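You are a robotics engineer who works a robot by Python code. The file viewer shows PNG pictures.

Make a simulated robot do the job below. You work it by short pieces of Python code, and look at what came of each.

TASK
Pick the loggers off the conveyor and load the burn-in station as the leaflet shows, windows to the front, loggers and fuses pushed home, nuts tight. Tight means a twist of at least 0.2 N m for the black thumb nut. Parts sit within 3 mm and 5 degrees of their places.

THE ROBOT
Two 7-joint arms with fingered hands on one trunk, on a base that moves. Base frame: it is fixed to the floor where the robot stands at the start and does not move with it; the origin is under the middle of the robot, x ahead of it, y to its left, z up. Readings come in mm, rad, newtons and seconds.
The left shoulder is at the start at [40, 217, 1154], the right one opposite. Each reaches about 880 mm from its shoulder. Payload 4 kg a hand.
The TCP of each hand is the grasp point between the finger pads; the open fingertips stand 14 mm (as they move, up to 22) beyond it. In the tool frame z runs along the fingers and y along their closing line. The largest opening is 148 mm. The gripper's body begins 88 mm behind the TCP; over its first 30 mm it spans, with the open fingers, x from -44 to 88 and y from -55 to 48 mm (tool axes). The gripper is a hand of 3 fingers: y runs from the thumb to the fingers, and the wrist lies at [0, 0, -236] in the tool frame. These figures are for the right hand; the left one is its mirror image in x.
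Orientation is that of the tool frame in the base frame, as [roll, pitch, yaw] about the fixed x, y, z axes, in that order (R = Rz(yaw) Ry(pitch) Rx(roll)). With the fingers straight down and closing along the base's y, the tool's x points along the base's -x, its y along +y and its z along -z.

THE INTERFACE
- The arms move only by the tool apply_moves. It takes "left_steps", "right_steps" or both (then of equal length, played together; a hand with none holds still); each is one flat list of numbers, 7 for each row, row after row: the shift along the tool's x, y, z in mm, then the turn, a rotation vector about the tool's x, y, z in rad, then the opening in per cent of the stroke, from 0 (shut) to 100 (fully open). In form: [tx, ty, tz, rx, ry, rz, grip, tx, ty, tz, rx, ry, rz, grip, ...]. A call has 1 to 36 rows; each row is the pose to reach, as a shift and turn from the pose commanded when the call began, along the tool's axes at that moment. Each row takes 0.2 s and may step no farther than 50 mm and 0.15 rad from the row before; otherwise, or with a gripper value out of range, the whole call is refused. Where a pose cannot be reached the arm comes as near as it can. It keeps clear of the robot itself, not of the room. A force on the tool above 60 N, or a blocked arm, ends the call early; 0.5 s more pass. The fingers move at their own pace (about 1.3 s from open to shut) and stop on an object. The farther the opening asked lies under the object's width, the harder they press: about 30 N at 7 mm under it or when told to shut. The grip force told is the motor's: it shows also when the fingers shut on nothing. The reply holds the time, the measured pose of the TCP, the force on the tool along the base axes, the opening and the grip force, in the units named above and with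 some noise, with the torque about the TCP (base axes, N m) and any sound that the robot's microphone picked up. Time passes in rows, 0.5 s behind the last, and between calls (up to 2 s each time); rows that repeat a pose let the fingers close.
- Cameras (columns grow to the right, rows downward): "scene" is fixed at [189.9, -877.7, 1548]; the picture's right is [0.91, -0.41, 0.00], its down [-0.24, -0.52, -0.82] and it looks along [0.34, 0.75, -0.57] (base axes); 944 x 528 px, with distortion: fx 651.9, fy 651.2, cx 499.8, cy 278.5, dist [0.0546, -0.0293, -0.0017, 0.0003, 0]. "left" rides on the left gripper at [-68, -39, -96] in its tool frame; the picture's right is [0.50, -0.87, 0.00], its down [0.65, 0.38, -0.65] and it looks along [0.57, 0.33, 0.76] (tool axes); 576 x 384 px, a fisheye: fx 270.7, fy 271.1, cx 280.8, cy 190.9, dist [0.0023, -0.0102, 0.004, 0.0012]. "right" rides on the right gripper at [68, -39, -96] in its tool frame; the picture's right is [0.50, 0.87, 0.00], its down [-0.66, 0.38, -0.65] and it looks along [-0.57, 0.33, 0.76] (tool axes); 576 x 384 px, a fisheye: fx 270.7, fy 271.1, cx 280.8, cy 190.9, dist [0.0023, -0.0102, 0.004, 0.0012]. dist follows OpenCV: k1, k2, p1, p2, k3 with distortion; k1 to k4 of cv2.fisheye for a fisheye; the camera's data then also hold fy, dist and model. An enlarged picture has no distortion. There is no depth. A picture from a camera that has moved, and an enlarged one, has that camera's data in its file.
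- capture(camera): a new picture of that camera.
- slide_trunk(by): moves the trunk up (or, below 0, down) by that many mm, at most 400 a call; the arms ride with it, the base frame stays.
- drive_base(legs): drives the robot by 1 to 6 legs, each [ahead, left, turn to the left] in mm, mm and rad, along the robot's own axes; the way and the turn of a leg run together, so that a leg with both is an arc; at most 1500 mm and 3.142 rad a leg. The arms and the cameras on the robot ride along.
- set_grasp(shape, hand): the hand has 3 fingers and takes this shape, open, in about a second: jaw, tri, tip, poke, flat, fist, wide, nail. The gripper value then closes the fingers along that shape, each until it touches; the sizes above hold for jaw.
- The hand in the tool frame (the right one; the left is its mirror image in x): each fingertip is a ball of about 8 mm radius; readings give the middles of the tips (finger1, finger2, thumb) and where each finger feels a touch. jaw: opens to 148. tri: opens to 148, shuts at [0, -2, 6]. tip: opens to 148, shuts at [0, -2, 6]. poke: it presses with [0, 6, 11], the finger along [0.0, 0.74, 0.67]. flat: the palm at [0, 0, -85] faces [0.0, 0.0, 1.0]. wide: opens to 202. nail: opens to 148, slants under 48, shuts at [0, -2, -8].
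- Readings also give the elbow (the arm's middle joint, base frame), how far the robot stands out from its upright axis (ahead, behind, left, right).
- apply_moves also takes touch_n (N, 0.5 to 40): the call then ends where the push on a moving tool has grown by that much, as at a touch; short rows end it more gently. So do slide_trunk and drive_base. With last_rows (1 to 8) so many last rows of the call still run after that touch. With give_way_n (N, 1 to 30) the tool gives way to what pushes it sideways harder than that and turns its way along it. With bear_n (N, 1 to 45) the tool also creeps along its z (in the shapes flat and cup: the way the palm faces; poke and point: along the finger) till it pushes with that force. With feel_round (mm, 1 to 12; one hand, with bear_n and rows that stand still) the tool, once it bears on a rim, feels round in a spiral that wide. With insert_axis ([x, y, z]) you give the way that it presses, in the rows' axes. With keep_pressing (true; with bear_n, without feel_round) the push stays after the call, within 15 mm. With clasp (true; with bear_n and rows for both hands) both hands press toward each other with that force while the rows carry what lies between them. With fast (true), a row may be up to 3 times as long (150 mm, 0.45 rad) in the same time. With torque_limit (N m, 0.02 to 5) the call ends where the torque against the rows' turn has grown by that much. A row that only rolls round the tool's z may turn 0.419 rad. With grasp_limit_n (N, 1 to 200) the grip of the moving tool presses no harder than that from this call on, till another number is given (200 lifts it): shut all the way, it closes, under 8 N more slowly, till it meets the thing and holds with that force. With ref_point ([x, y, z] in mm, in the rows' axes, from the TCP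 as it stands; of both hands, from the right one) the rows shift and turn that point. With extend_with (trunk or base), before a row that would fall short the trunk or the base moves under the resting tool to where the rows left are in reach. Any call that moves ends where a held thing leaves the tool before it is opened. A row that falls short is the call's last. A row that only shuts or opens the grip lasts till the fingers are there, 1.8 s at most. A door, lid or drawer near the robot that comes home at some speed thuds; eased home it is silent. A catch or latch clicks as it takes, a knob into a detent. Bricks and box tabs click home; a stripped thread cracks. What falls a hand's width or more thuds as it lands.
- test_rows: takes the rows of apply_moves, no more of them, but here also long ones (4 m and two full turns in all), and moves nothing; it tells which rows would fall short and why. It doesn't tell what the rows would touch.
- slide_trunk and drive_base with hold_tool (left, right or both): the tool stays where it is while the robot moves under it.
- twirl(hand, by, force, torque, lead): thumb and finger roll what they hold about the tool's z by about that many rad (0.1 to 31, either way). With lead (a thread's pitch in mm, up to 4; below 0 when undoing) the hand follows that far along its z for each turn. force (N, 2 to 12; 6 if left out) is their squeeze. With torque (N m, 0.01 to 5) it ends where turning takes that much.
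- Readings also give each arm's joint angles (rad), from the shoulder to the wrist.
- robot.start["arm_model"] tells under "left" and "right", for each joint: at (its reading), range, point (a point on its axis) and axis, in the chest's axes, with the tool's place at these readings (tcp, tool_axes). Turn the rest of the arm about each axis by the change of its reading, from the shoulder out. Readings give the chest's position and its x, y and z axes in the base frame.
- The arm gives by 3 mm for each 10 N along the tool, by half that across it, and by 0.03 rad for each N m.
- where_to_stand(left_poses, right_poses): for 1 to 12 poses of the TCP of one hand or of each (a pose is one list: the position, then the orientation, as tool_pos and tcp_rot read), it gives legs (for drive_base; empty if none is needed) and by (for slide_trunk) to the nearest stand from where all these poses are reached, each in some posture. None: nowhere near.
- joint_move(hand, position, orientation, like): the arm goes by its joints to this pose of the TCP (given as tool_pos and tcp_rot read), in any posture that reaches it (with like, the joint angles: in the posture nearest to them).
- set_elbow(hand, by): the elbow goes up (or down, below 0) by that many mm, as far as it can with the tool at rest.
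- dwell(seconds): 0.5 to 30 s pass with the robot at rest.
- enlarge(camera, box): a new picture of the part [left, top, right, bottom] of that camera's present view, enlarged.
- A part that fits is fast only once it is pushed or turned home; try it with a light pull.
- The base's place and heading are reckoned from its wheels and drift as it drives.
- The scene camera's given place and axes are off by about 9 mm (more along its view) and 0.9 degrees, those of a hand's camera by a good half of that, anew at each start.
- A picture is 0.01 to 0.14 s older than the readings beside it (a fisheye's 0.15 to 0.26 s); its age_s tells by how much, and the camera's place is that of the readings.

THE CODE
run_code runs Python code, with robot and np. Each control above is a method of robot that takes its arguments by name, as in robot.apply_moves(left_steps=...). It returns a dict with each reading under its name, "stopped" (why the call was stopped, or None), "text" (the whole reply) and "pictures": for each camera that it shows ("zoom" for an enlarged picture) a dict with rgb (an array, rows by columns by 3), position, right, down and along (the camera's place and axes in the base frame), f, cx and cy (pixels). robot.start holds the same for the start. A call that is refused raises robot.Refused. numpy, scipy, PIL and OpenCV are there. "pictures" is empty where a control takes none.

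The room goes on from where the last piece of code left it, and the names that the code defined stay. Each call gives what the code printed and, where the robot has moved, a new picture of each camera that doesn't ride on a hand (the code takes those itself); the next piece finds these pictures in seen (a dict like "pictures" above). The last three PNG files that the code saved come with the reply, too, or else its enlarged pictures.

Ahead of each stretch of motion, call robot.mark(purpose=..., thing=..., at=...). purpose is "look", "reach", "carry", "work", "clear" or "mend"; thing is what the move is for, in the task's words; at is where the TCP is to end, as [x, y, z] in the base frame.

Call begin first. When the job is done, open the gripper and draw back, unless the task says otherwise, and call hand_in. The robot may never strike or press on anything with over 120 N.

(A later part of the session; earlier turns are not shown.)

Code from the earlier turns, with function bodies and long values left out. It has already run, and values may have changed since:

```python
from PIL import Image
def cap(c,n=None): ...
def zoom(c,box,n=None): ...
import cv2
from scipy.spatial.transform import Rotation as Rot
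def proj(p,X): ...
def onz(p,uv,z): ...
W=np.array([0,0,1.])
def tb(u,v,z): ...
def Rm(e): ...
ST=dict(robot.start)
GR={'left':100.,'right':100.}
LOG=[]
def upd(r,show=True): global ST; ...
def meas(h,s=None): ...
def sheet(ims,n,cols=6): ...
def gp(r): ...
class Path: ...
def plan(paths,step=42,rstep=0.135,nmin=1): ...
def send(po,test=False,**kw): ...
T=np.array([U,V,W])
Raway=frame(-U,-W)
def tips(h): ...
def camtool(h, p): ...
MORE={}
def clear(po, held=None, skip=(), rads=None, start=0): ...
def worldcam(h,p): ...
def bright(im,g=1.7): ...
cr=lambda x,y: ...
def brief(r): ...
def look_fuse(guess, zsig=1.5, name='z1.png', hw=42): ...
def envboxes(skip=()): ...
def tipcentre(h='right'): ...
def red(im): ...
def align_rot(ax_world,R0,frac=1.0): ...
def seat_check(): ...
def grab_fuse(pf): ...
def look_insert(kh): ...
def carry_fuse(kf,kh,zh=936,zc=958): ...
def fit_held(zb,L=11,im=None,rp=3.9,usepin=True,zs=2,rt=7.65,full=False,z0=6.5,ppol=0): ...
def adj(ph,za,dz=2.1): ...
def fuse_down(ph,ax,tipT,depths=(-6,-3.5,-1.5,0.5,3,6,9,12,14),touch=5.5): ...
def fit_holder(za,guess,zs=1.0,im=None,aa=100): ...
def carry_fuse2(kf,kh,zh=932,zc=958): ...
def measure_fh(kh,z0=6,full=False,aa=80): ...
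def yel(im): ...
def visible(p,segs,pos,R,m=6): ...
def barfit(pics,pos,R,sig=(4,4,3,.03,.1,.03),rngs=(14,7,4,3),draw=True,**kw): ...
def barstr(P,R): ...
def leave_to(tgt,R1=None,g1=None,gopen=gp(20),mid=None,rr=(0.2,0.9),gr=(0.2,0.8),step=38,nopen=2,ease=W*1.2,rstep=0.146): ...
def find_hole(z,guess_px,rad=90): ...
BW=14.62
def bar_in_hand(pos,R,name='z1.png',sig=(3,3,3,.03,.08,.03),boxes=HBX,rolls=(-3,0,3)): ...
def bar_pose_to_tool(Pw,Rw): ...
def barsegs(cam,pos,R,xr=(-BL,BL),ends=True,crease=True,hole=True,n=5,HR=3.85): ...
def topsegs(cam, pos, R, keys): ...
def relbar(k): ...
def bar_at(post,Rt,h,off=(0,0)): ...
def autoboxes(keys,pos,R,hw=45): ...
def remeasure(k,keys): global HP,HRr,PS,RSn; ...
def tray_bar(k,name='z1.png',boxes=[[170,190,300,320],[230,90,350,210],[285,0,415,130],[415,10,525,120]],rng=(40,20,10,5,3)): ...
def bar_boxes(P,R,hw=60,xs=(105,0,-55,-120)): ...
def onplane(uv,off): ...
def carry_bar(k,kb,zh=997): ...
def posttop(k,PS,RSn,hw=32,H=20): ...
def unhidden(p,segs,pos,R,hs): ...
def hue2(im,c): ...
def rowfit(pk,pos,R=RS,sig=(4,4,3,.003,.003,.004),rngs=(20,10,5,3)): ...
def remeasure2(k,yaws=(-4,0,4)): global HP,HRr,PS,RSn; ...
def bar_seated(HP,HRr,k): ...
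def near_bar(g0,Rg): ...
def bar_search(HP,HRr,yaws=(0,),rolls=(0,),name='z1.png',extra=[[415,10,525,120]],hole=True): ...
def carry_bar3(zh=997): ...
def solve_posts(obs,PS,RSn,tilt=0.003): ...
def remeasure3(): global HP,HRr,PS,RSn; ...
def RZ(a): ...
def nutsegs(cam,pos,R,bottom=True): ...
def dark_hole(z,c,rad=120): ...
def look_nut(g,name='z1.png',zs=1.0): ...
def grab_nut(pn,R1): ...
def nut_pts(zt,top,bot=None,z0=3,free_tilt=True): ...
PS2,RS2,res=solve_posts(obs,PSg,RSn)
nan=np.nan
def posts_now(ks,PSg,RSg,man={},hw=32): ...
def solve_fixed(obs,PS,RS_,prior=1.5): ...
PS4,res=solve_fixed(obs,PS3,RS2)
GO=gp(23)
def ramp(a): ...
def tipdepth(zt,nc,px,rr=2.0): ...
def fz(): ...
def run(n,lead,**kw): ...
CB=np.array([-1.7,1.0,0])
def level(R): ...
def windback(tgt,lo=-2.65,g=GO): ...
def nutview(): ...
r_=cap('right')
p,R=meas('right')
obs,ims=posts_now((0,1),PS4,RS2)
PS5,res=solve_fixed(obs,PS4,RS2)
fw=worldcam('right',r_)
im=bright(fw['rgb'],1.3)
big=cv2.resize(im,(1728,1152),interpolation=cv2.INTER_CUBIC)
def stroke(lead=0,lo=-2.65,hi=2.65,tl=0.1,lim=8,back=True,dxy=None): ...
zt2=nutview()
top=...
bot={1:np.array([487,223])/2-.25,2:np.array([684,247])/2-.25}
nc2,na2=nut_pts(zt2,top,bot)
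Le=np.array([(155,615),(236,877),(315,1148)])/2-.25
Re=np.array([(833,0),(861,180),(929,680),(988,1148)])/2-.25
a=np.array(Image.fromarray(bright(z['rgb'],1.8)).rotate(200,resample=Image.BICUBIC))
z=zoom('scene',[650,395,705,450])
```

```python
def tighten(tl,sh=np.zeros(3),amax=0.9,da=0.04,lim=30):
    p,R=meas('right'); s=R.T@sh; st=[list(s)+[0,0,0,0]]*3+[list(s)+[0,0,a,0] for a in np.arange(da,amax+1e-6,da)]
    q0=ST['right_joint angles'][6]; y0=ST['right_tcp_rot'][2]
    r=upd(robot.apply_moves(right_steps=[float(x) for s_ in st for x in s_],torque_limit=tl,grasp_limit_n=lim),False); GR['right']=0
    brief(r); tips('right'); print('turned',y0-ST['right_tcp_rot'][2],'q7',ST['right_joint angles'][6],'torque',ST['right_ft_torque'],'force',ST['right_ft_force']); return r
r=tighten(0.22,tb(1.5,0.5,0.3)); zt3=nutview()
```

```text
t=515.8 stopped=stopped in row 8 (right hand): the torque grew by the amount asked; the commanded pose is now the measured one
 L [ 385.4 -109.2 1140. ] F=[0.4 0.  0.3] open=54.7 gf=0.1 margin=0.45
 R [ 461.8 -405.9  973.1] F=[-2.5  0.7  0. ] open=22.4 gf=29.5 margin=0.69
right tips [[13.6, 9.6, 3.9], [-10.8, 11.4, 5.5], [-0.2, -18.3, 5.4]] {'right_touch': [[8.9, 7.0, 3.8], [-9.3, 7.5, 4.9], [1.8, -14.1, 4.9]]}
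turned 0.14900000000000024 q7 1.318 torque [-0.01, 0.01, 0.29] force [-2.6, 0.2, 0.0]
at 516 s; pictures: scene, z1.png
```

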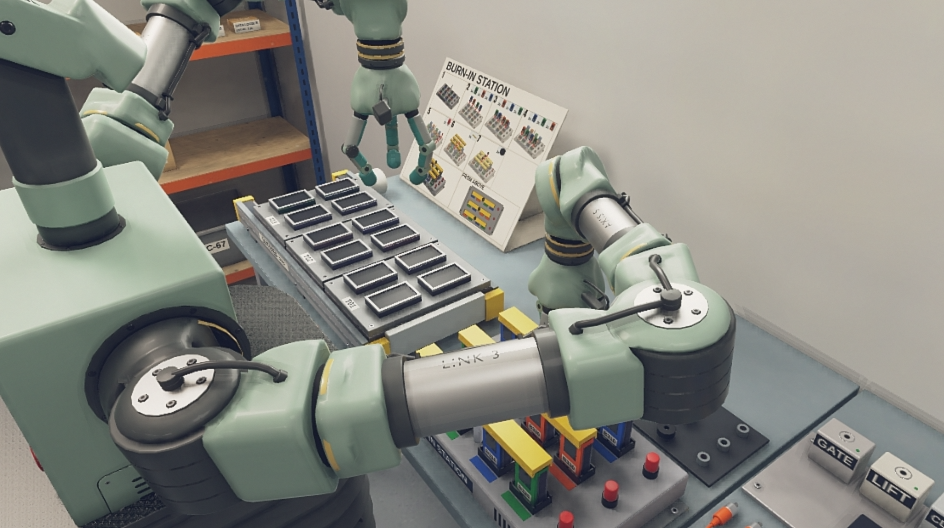

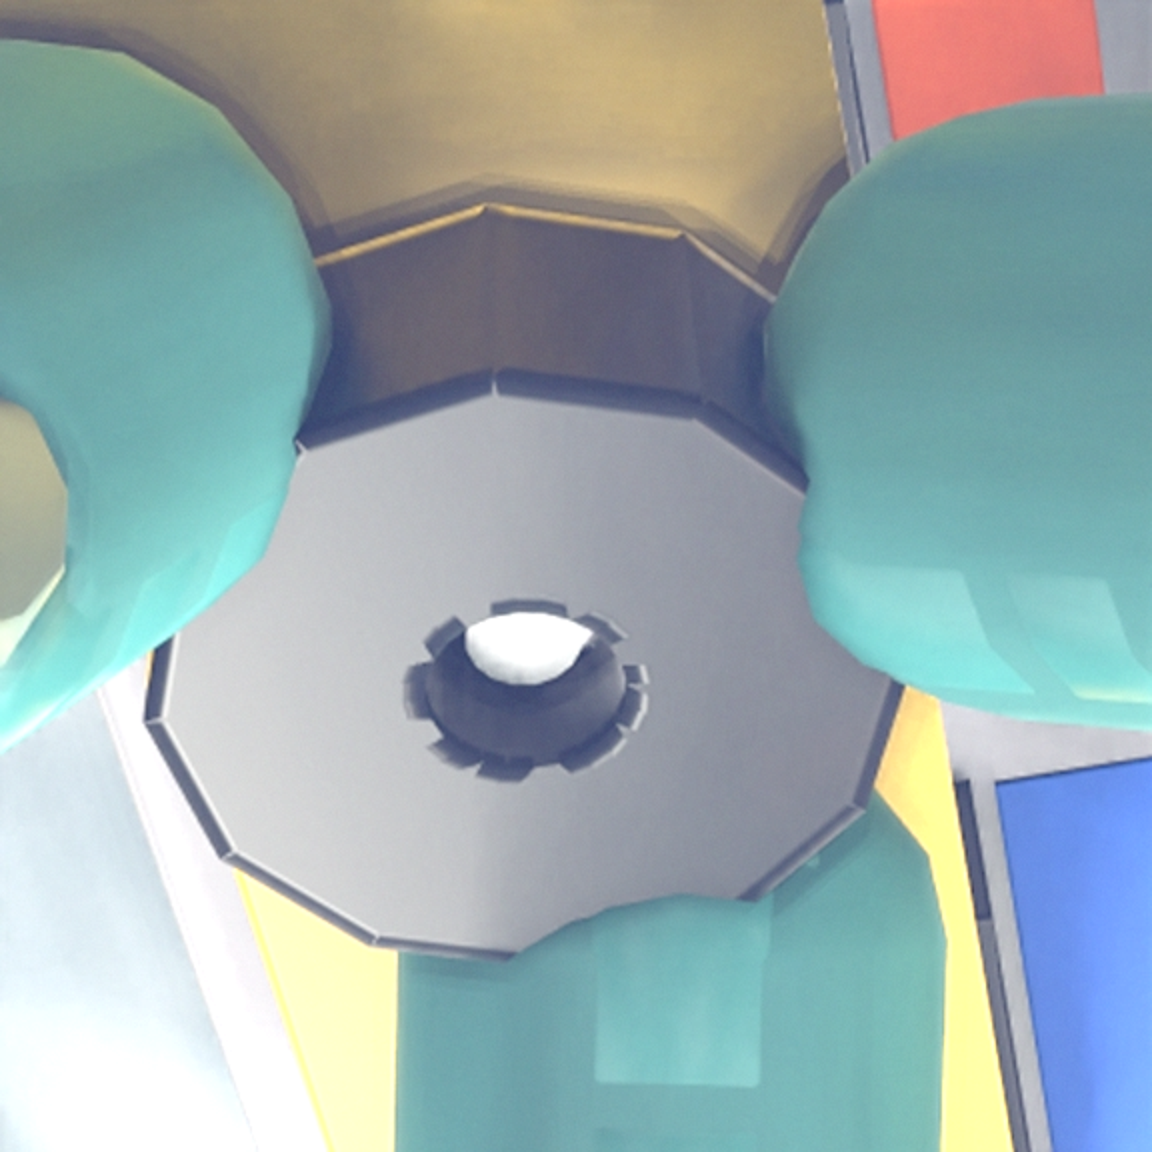

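```python
top3=np.array([(298,441),(494,380),(704,405),(nan,nan),(nan,nan),(867,812),(nan,nan),(nan,nan),(372,946),(222,860),(145,722),(nan,nan)])/2-0.25
nc3,na3=nut_pts(zt3,top3,{1:np.array([487,206])/2-.25,2:np.array([686,233])/2-.25})
def ang(z,px,zz): 
    A=np.array([onz(z,x,zz) for x in np.array(px)/2-.25]); e=A[-1]-A[0]; return np.degrees(np.arctan2(e[1],e[0]))
def vang(z,top,nc):
    o=[]
    for i,x in enumerate(top):
        if not np.isnan(x[0]): v=onz(z,x,nc[2]+.4)-nc; o.append((np.degrees(np.arctan2(v[1],v[0]))-30*i)%360)
    return np.mean(o)
print('bar',ang(zt2,[(833,0),(988,1148)],16.5),ang(zt3,[(824,0),(1008,1148)],16.5),ang(zt2,[(155,615),(315,1148)],16.5),ang(zt3,[(150,660),(328,1148)],16.5))
print('nut',vang(zt2,top,nc2),vang(zt3,top3,nc3))
for l in LOG[-2:]:
    R_=Rm(l['right_tcp_rot']); v=R_.T@RS2[:,1]; print('expected bar dir',np.degrees(np.arctan2(v[1],v[0])),l['right_tcp_rot'])
r_=cap('right'); fw=worldcam('right',r_); im=bright(fw['rgb'],1.3); big=cv2.resize(im,(1728,1152),interpolation=cv2.INTER_CUBIC)
p,R=meas('right'); PSx=p+R@nc3-W*23.2
for k in range(3):
    for su in(-14.5,14.5):
        X=np.array([PSx+RS2@[(k-2)*70+su,v,8.0] for v in np.arange(-125,126,4)])
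        for x,y in proj(fw,X)*3+1: cv2.circle(big,(int(x),int(y)),2,(255,0,255),-1)
Image.fromarray(big).save('r.png')
```

```text
nut top in tool [-2.51 -0.53 -0.43] axis [ 0.05 -0.37] rms 0.5
bar 139.74689839975505 138.60189820455986 139.8411258628301 137.2891944643032
nut 293.9375659440211 294.7983662122819
expected bar dir 147.26995765661266 [-3.14, 0.001, -1.926]
expected bar dir 138.73230965041964 [3.141, -0.006, -2.075]
at 516 s; pictures: r.png
```

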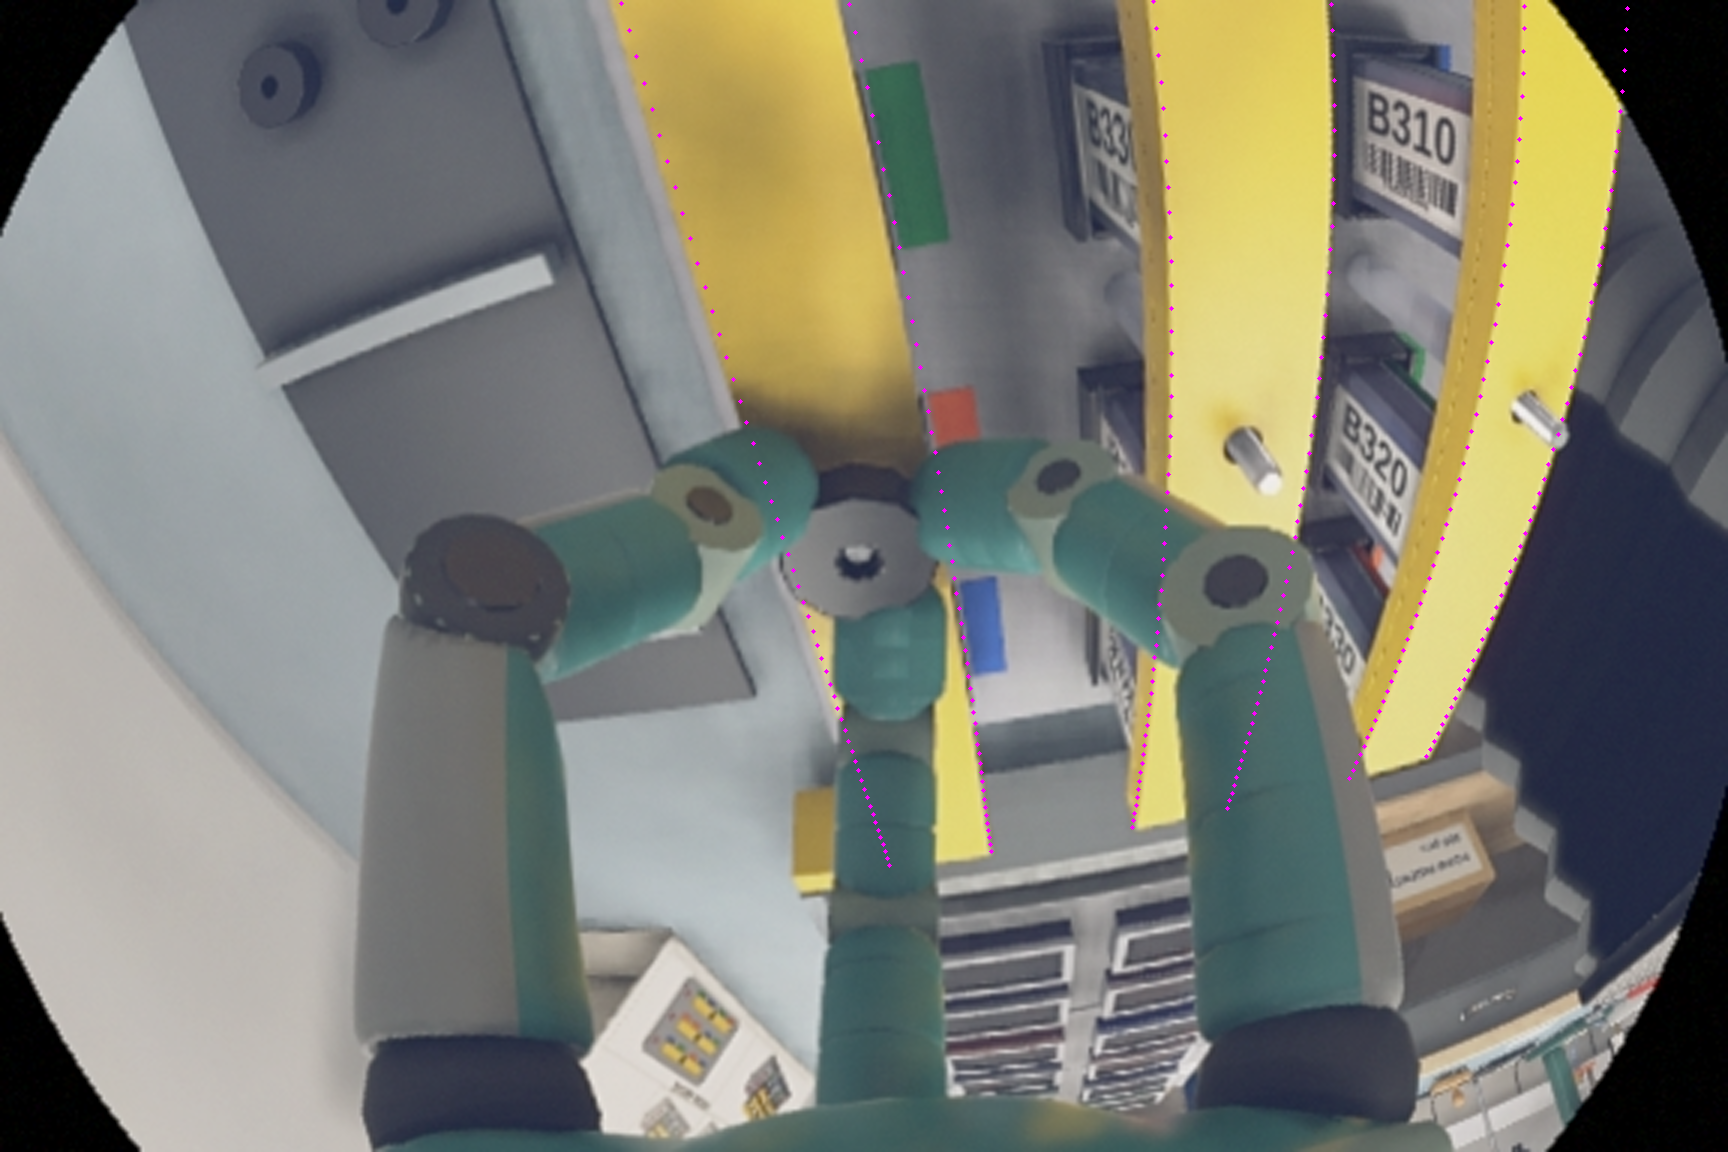

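```python
MORE['pn2']=(tb(463.5,-405.7,966),(13,13,8.5))
n1=tb(605.4,-519.2,861.5)
for a in (60,70,80,90,100):
    R1=RZ(a); print(a,[int(np.degrees(np.arctan2(*(T@R1@np.array(t))[[1,0]]))) for t in([.87,.5,0],[-.87,.5,0],[0,-1,0])],'cam looks',int(np.degrees(np.arctan2(*(T@R1@np.array([-.87,.5,0]))[[1,0]]))))
p0,R0=meas('right'); print(np.degrees(Rot.from_matrix(R0@Raway.T).as_rotvec()))
R1=RZ(75); tgt=n1+W*30
po=leave_to(tgt,R1,gp(24),gp(23),mid=[p0+W*18,p0+W*36+tb(12,-8,0),tb(540,-460,1005),tb(598,-512,955),tgt+W*22,tgt],rr=(0.1,0.92),nopen=1)
sv=MORE.pop('nut1'); clear(po,start=3); MORE['nut1']=sv; print(send(po,test=True))
```

```text
60 [-59, 179, 59] cam looks 179
70 [-49, -170, 70] cam looks -170
80 [-39, -160, 80] cam looks -160
90 [-29, -150, 90] cam looks -150
100 [-19, -140, 100] cam looks -140
[ -0.34   0.09 -40.8 ]
[(462, -406, 974), (462, -406, 977), (462, -406, 981), (463, -407, 987), (465, -408, 995), (470, -412, 1003), (479, -418, 1006), (490, -425, 1007), (500, -432, 1007), (510, -439, 1007), (521, -447, 1005), (531, -454, 1002), (540, -462, 999), (549, -469, 994), (558, -476, 989), (566, -484, 982), (574, -491, 975), (582, -498, 968), (589, -504, 960), (595, -510, 950), (600, -514, 940), (603, -517, 928), (604, -518, 919), (605, -519, 910), (605, -519, 903), (605, -519, 898), (605, -519, 894), (605, -519, 892)]
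clearance [(-2.4, 'r:pn2', 3), (6.4, 'r:post2', 3), (10.1, 'r:sb2', 3), (17.1, 'r:L21', 3), (18.6, 'r:L22', 3)] rows 28
every row is in reach
at 516 s; pictures: scene
```

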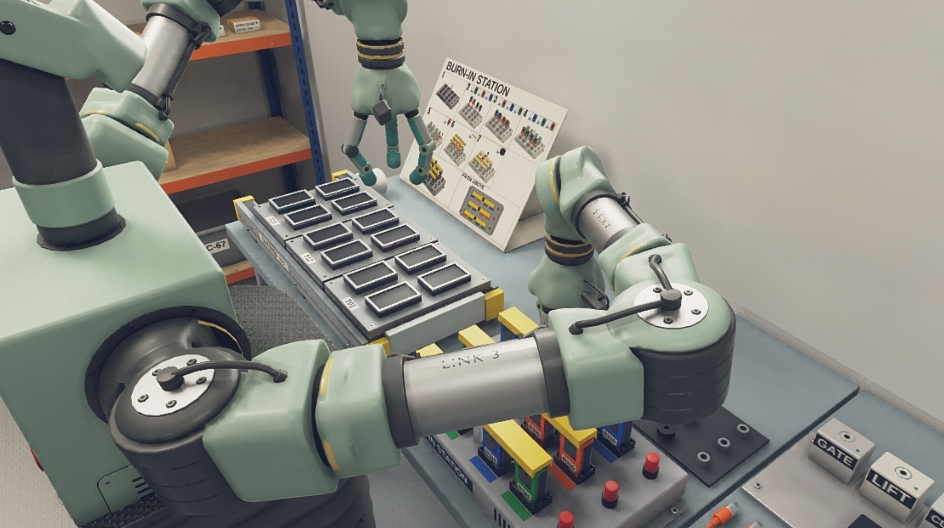

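```python
R1=RZ(100)
po=leave_to(tgt,R1,gp(24),gp(23),mid=[p0+W*20,p0+W*38+tb(10,-7,0),tb(540,-460,1005),tb(598,-512,955),tgt+W*22,tgt],rr=(0.02,0.98),nopen=1)
sv=MORE.pop('nut1'); clear(po,start=4); MORE['nut1']=sv; t=send(po,test=True); print(t)
if t.startswith('every'):
    robot.mark(purpose='reach',thing='black thumb nut',at=[float(x) for x in n1+W*2])
    r=send(po); print(ST['right_joint angles']); tips('right'); cap('right'); pn=look_nut(n1)
    r_=cap('right'); Image.fromarray(bright(r_['rgb'],1.6)).resize((1152,768)).save('r.png')
```

```text
[(462, -406, 974), (462, -406, 977), (462, -406, 981), (462, -406, 987), (464, -407, 994), (467, -410, 1003), (475, -415, 1007), (485, -422, 1009), (495, -429, 1009), (506, -436, 1008), (516, -443, 1007), (525, -450, 1004), (535, -458, 1001), (544, -465, 997), (553, -472, 992), (561, -479, 986), (569, -486, 980), (577, -493, 973), (584, -499, 966), (591, -506, 957), (597, -511, 948), (601, -515, 937), (603, -517, 927), (604, -518, 917), (605, -519, 909), (605, -519, 903), (605, -519, 897), (605, -519, 894), (605, -519, 892)]
clearance [(3.2, 'r:pn2', 4), (9.5, 'r:post2', 4), (16.3, 'r:sb2', 4), (22.0, 'r:nut0', 28), (23.3, 'r:L21', 4)] rows 29
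every row is in reach
t=521.9 stopped=None
 L [ 385.2 -109.6 1140.2] F=[ 0.3 -0.1 -0.5] open=54.7 gf=0.1 margin=0.46
 R [ 607.2 -520.   890.6] F=[-0.1  0.3 -0.1] open=31.9 gf=0.1 margin=0.64
[1.681, 0.529, -1.93, 1.075, -1.812, 1.604, -1.702]
right tips [[21.0, 11.6, 6.2], [-20.0, 11.5, 5.4], [-0.5, -22.9, 6.3]] {'right_touch': [[8.9, 7.0, 3.8], [-9.3, 7.5, 4.9], [1.8, -14.1, 4.9]]}
hole px [312.37 314.67]
nut top [ 604.93 -521.9   857.91] [84, 91, 83, 85]
at 522 s; pictures: scene, z1.png, r.png
```

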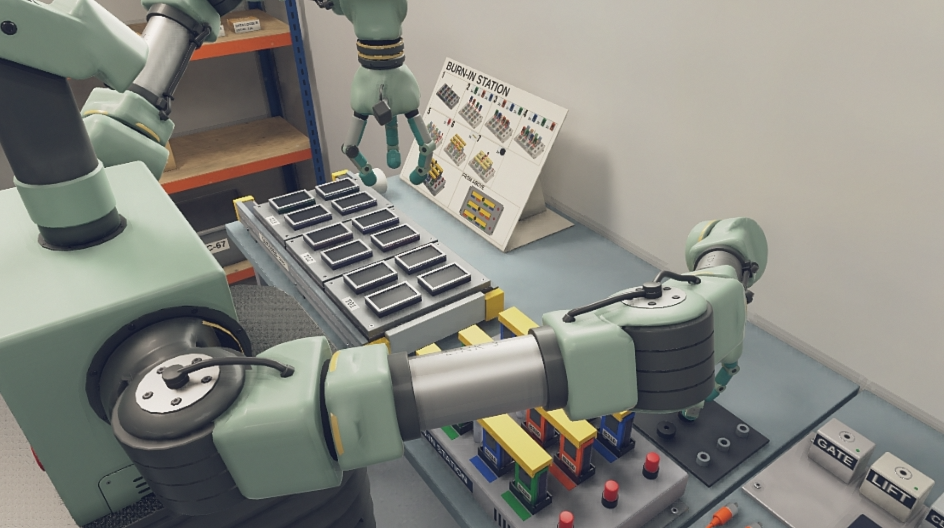

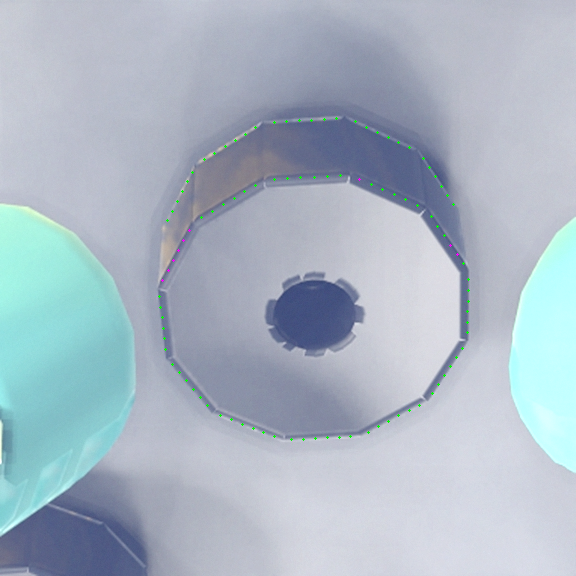

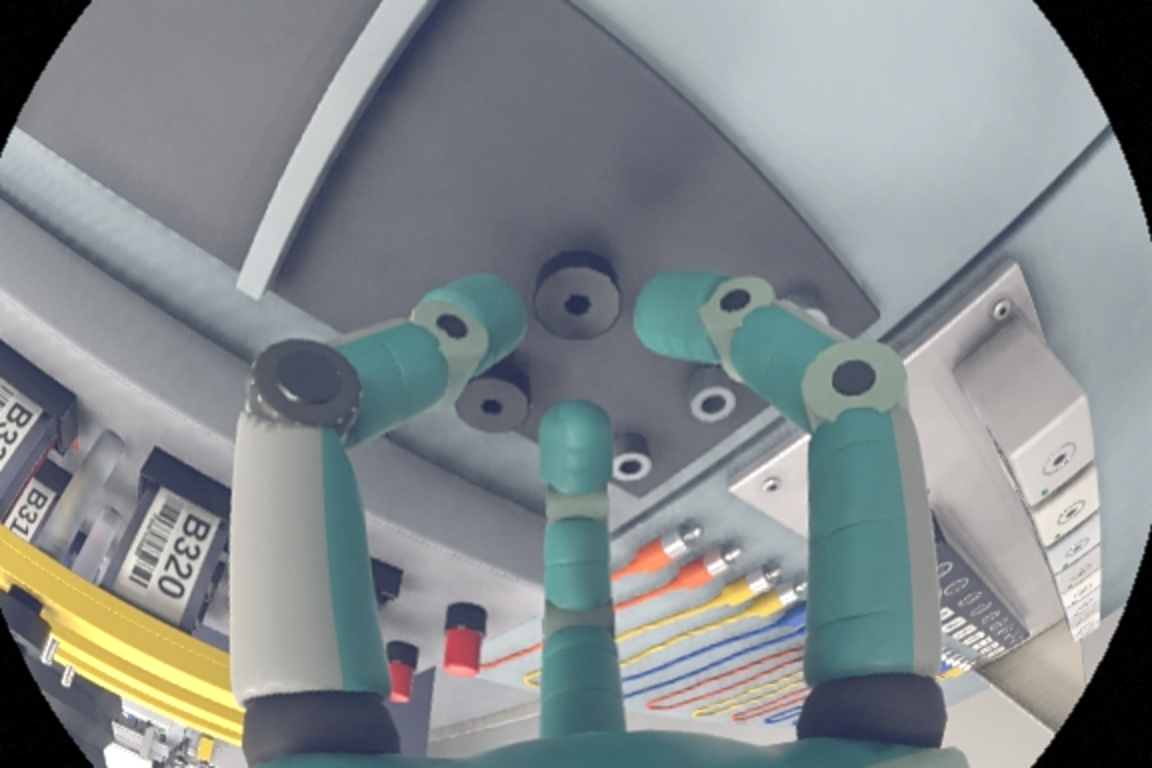

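```python
zt=camtool('right',zoom('right',[253,112,323,182])); print(zt.get('age_s')); Image.fromarray(bright(zt['rgb'],2.4)).resize((1152,1152),Image.BICUBIC).save('z1.png')
```

```text
0.174
at 522 s; pictures: z1.png
```

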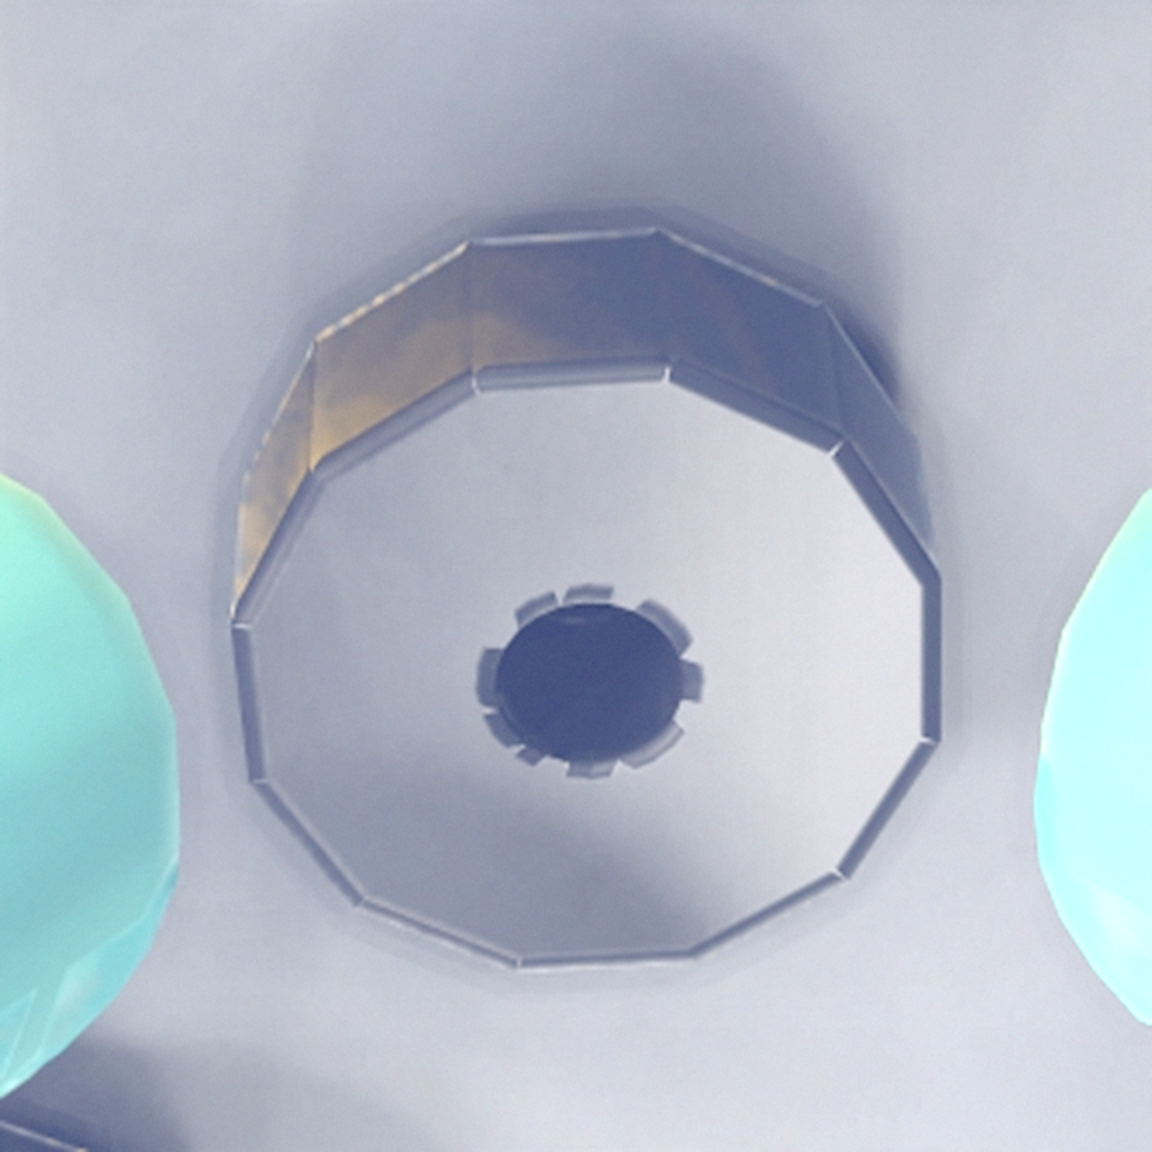

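```python
top=np.array([(476,374),(670,365),(840,442),(940,578),(940,743),(847,880),(697,958),(517,968),(356,906),(250,781),(231,625),(312,468)])/2-.25
bot={0:np.array([470,240])/2-.25,1:np.array([658,228])/2-.25,2:np.array([824,302])/2-.25,11:np.array([315,341])/2-.25}
nc,na=nut_pts(zt,top,bot,z0=30); p,R=meas('right'); print(T@(p+R@nc))
```

```text
nut top in tool [-2.35  1.69 32.31] axis [-0.05  0.1 ] rms 1.0
[ 605.08 -521.82  858.27]
at 522 s; pictures: none, as the robot has not moved
```

```python
def grab2(nc,ztop=1.2):
    p,R=meas('right'); d=R@(nc-np.array([-1.5,2.0,ztop])); lat=d-W*(d@W); dz=d@W; g=gp(24)
    po={'right':[(p+lat*a+W*dz*b,R,g) for a,b in((.5,.15),(1,.45),(1,.75),(1,.93),(1,1),(1,1))]+[(p+d,R,0)]}
    r=send(po,grasp_limit_n=12); tips('right'); print(tipcentre()); return r
r=grab2(nc); zt=nutview()
```

```text
t=524.4 stopped=None
 L [ 384.6 -109.8 1140.1] F=[ 0.5 -0.9 -0.4] open=54.7 gf=0.0 margin=0.46
 R [ 607.1 -519.4  860.7] F=[ 0.2 -0.1  0.5] open=23.2 gf=11.9 margin=0.64
  >> left_mean force: [0.17, -0.17, 0.1]
  >> right_mean force: [0.08, -0.23, 2.4]
right tips [[16.1, 9.2, 4.5], [-15.0, 7.8, 4.8], [0.1, -17.7, 4.5]] {'right_touch': [[11.7, 5.6, 6.8], [-9.6, 7.1, 4.4], [0.9, -12.1, 4.9]]}
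(array([0.93, 0.01]), np.float64(17.733006699495284))
at 524 s; pictures: scene, z1.png
```

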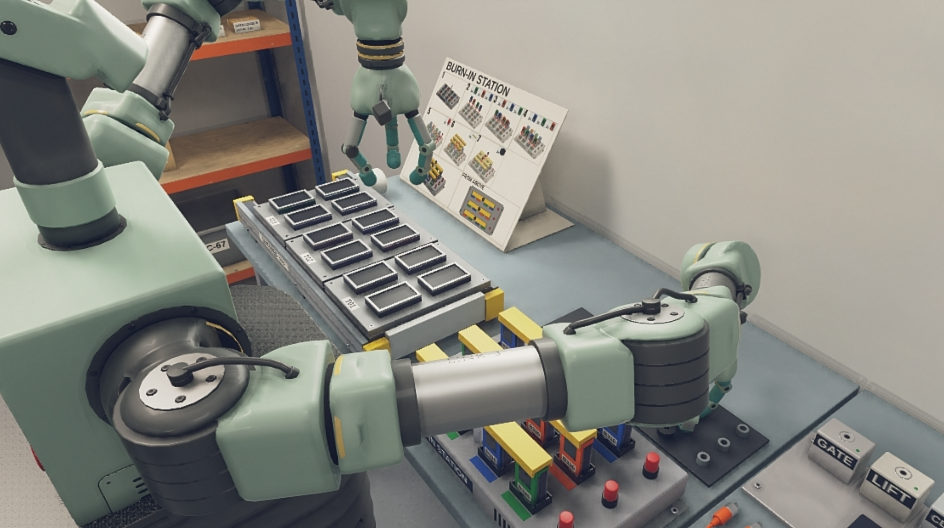

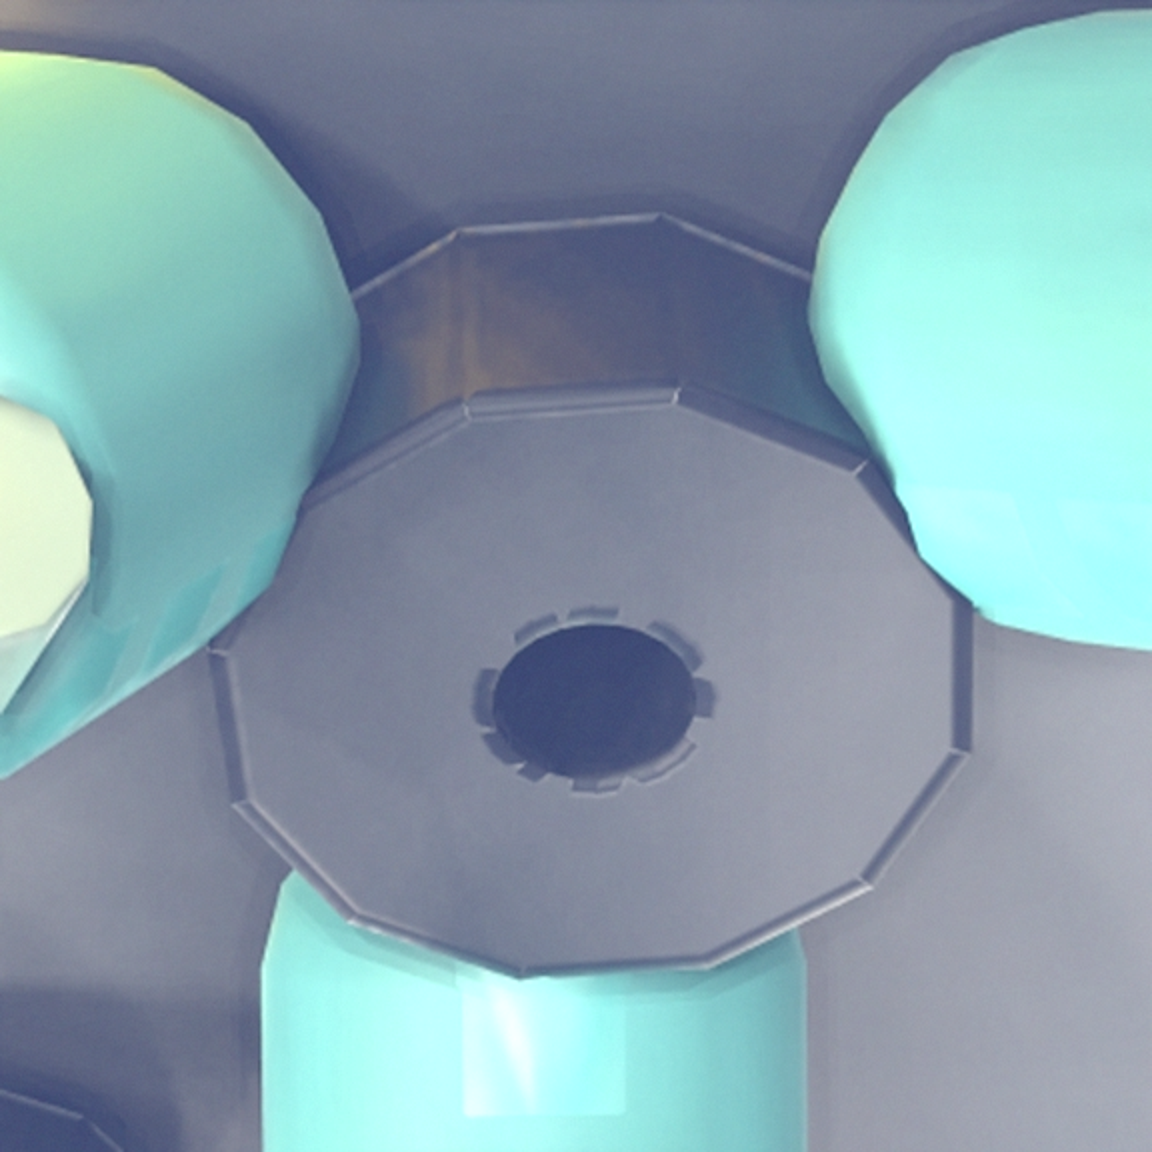

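```python
top=np.array([(466,404),(680,389),(866,463),(972,590),(971,752),(873,888),(710,967),(522,978),(348,921),(234,805),(210,650),(nan,nan)])/2-.25
bot={0:np.array([458,230])/2-.25,1:np.array([662,213])/2-.25}
nc,na=nut_pts(zt,top,bot); p0,R0=meas('right'); print(T@(p0+R0@nc))
MORE.pop('nut1',None)
R1=RZ(188); tgt=tb(393.8,-405.7,1006)
P=Path('right',[p0+W*25,p0+W*62,tb(565,-500,985),tb(490,-455,1016),tb(410,-412,1016),tgt],R1,0,rr=(0.1,0.95))
po=plan([P],step=38,rstep=0.145); print([tuple(int(round(y)) for y in T@x[0]) for x in po['right']])
clear(po,held=('right',np.array([0,0,0.]),np.eye(3),(13,13,8),(0,0,8)),start=2); t=send(po,test=True); print(t)
```

```text
nut top in tool [-1.05  1.2  -1.42] axis [-0.48 -0.22] rms 0.9
[ 606.26 -520.73  862.11]
[(607, -519, 865), (607, -519, 874), (607, -519, 888), (607, -519, 905), (602, -517, 926), (592, -513, 944), (581, -507, 961), (567, -500, 976), (551, -492, 988), (535, -482, 997), (518, -472, 1004), (500, -461, 1010), (481, -451, 1014), (463, -440, 1016), (444, -430, 1016), (428, -422, 1015), (414, -415, 1013), (404, -410, 1011), (397, -407, 1008), (394, -406, 1006)]
clearance [(14.9, 'held:post1', 19), (16.9, 'held:table', 2), (18.3, 'r:post1', 19), (18.9, 'r:table', 2), (19.5, 'r:nut0', 2)] rows 20
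every row is in reach
at 524 s; pictures: scene
```

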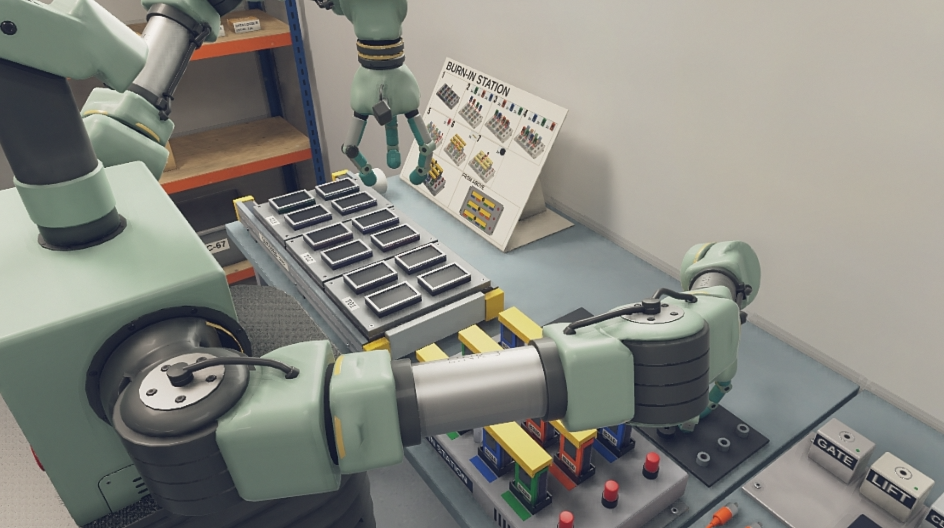

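```python
po['right'].append(po['right'][-1])
robot.mark(purpose='carry',thing='black thumb nut',at=[float(x) for x in tb(393.8,-405.7,976.5)])
r=send(po); tips('right'); print(ST['right_joint angles'])
r_=cap('right'); Image.fromarray(bright(r_['rgb'],1.6)).resize((1152,768)).save('r.png')
PSg=tb(464.3,-407.3,950.7); obs,ims=posts_now((0,1),PSg,RS2); sheet(ims,'z2.png',2); zt=nutview()
```

```text
t=528.9 stopped=None
 L [ 384.7 -109.6 1140. ] F=[-0.1 -0.2 -0.1] open=54.7 gf=0.0 margin=0.45
 R [ 392.7 -404.4 1005.2] F=[-0.2  0.5 -0.4] open=23.2 gf=12.0 margin=0.43
right tips [[16.1, 9.2, 4.5], [-15.0, 7.8, 4.8], [0.1, -17.7, 4.5]] {'right_touch': [[12.0, 5.8, 4.2], [-9.0, 7.2, 5.3], [0.5, -12.6, 4.5]]}
[2.019, 0.646, -1.869, 2.087, -1.772, 1.662, -2.407]
post 0 tip rel. model [0.57 0.65 0.  ] score 11.3
post 1 tip rel. model [0.29 0.75 0.  ] score 5.6
at 529 s; pictures: scene, r.png, z2.png, z1.png
```

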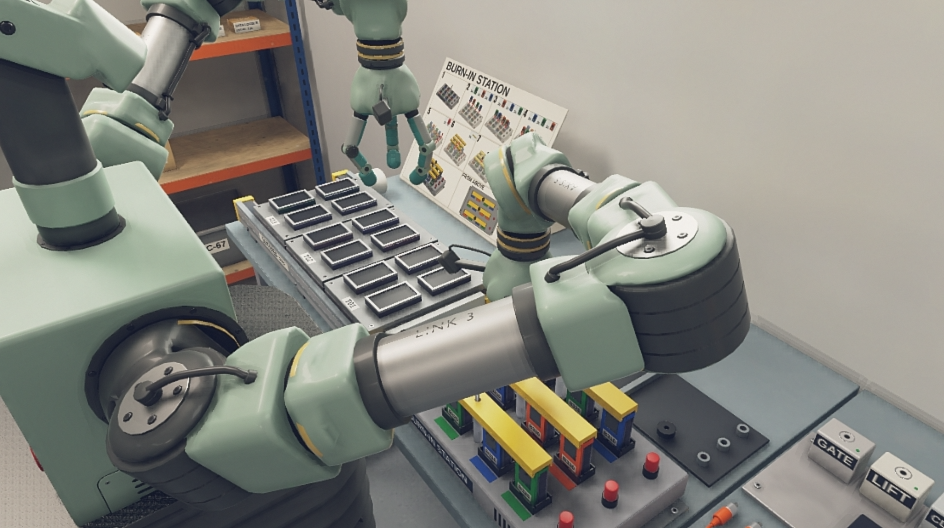

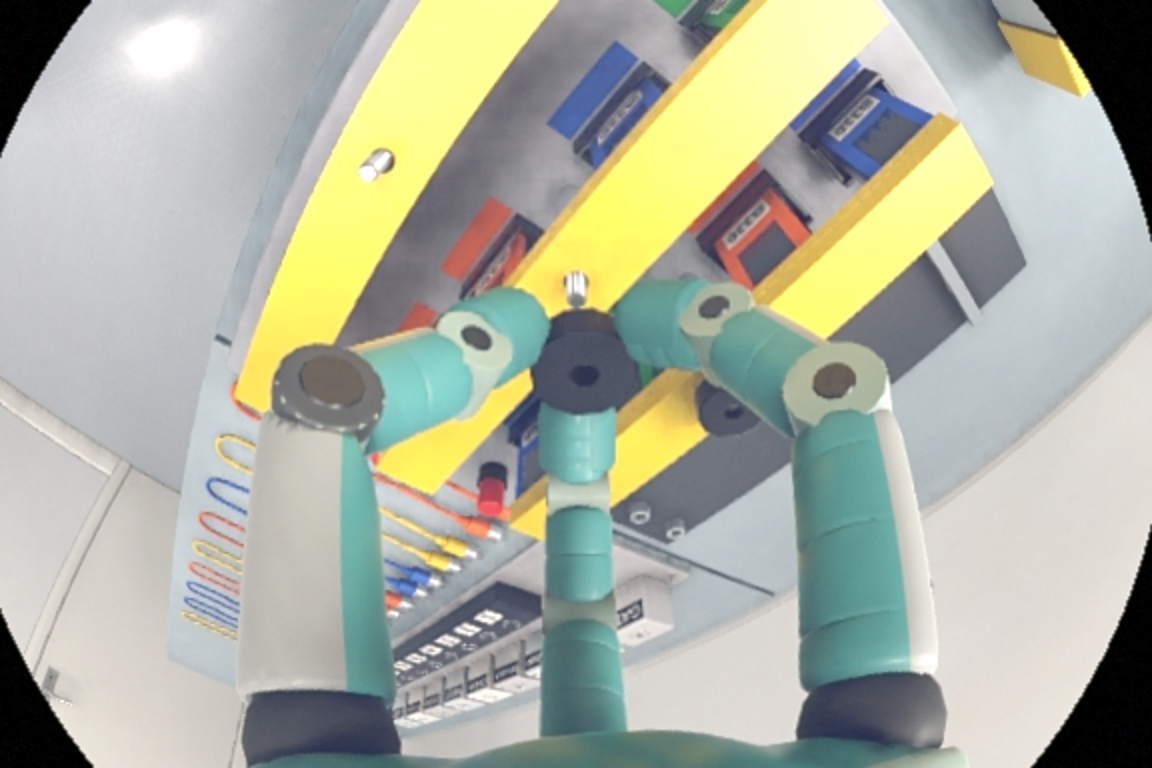

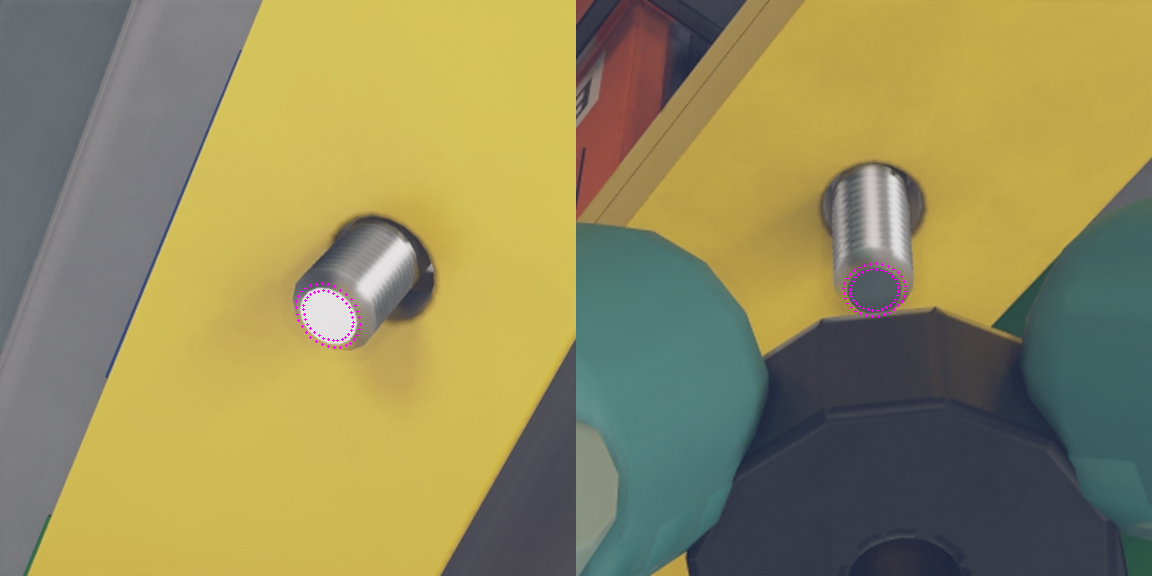

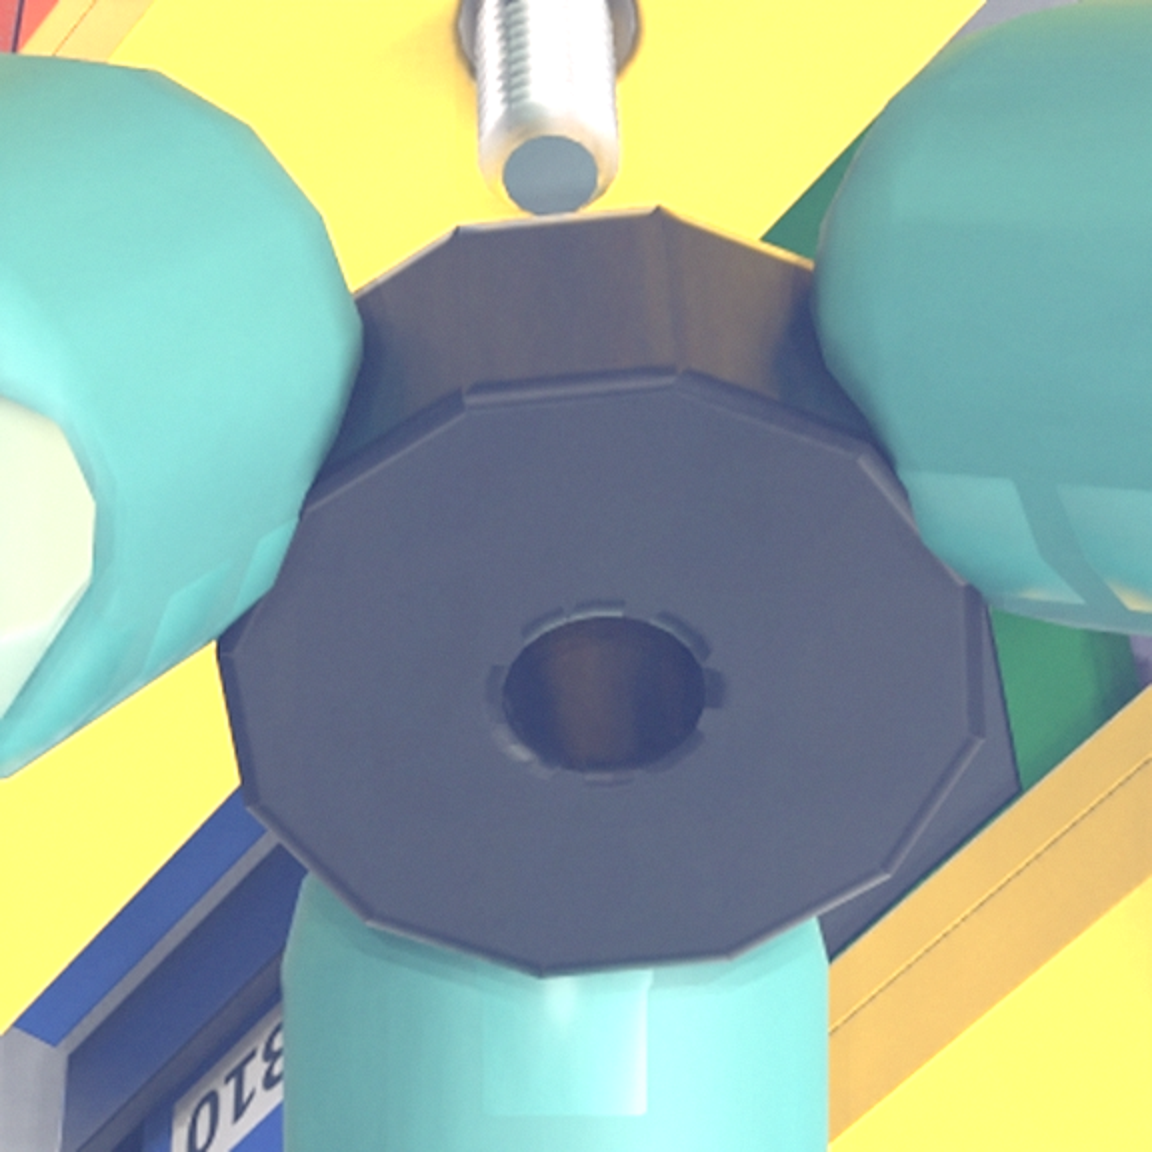

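```python
top=np.array([(464,396),(679,375),(867,449),(980,587),(986,738),(890,879),(732,961),(542,978),(366,921),(245,807),(218,652),(nan,nan)])/2-.25
bot={0:np.array([457,226])/2-.25,1:np.array([659,206])/2-.25}
nc,na=nut_pts(zt,top,bot); NB=nc+na*15.3
PS6,res=solve_fixed(obs,PSg,RS2); p,R=meas('right'); tipw=PS6+RS2@[-70,0,20]; d=tipw-(p+R@NB); print(T@tipw,res,'needed',T@d,'post in tool',R.T@(tipw-p))
```

```text
nut top in tool [-0.54  1.24 -1.63] axis [-0.67  0.48] rms 1.0
[ 394.81 -407.42  970.18] [ 0.27  0.36 -0.35  0.32 -0.54 -0.34  0.56] needed [  0.7   -2.42 -21.35] post in tool [-3.17  1.79 35.03]
at 529 s; pictures: none, as the robot has not moved
```

```python
lat=d-W*(d@W); dz=d@W+3.0
r=send({'right':[(p+lat*a+W*dz*b,R,0) for a,b in((.7,.2),(1,.55),(1,.88),(1,1),(1,1))]})
cap('right'); obs,ims=posts_now((0,),PS6,RS2); zt2=camtool('right',zoom('right',[250,120,330,200])); im=bright(zt2['rgb'],1.5).copy()
p,R=meas('right'); z,b=obs[0][1]; X0=onz(z,b,tipw[2]); tip2=X0+RS2@[70,0,0]; d=tip2-(p+R@NB); print('needed',T@d)
an=np.linspace(0,2*np.pi,40)
for h in(-12,-8,-4):
    for x,y in proj(zt2,(tip2+W*h+3*np.c_[np.cos(an),np.sin(an),0*an]-p)@R): cv2.circle(im,(int(x),int(y)),1,(255,0,255),-1)
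sheet(ims+[im],'z2.png',2)
```

```text
t=530.2 stopped=None
 L [ 384.7 -109.6 1140.1] F=[0.4 1.3 0.6] open=54.7 gf=0.0 margin=0.46
 R [ 392.5 -407.2  986.9] F=[-0.6 -0.8 -0.2] open=23.2 gf=11.9 margin=0.42
post 0 tip rel. model [-0.89  0.65  0.  ] score 11.1
needed [-0.01  0.95 -3.05]
at 530 s; pictures: scene, z2.png
```

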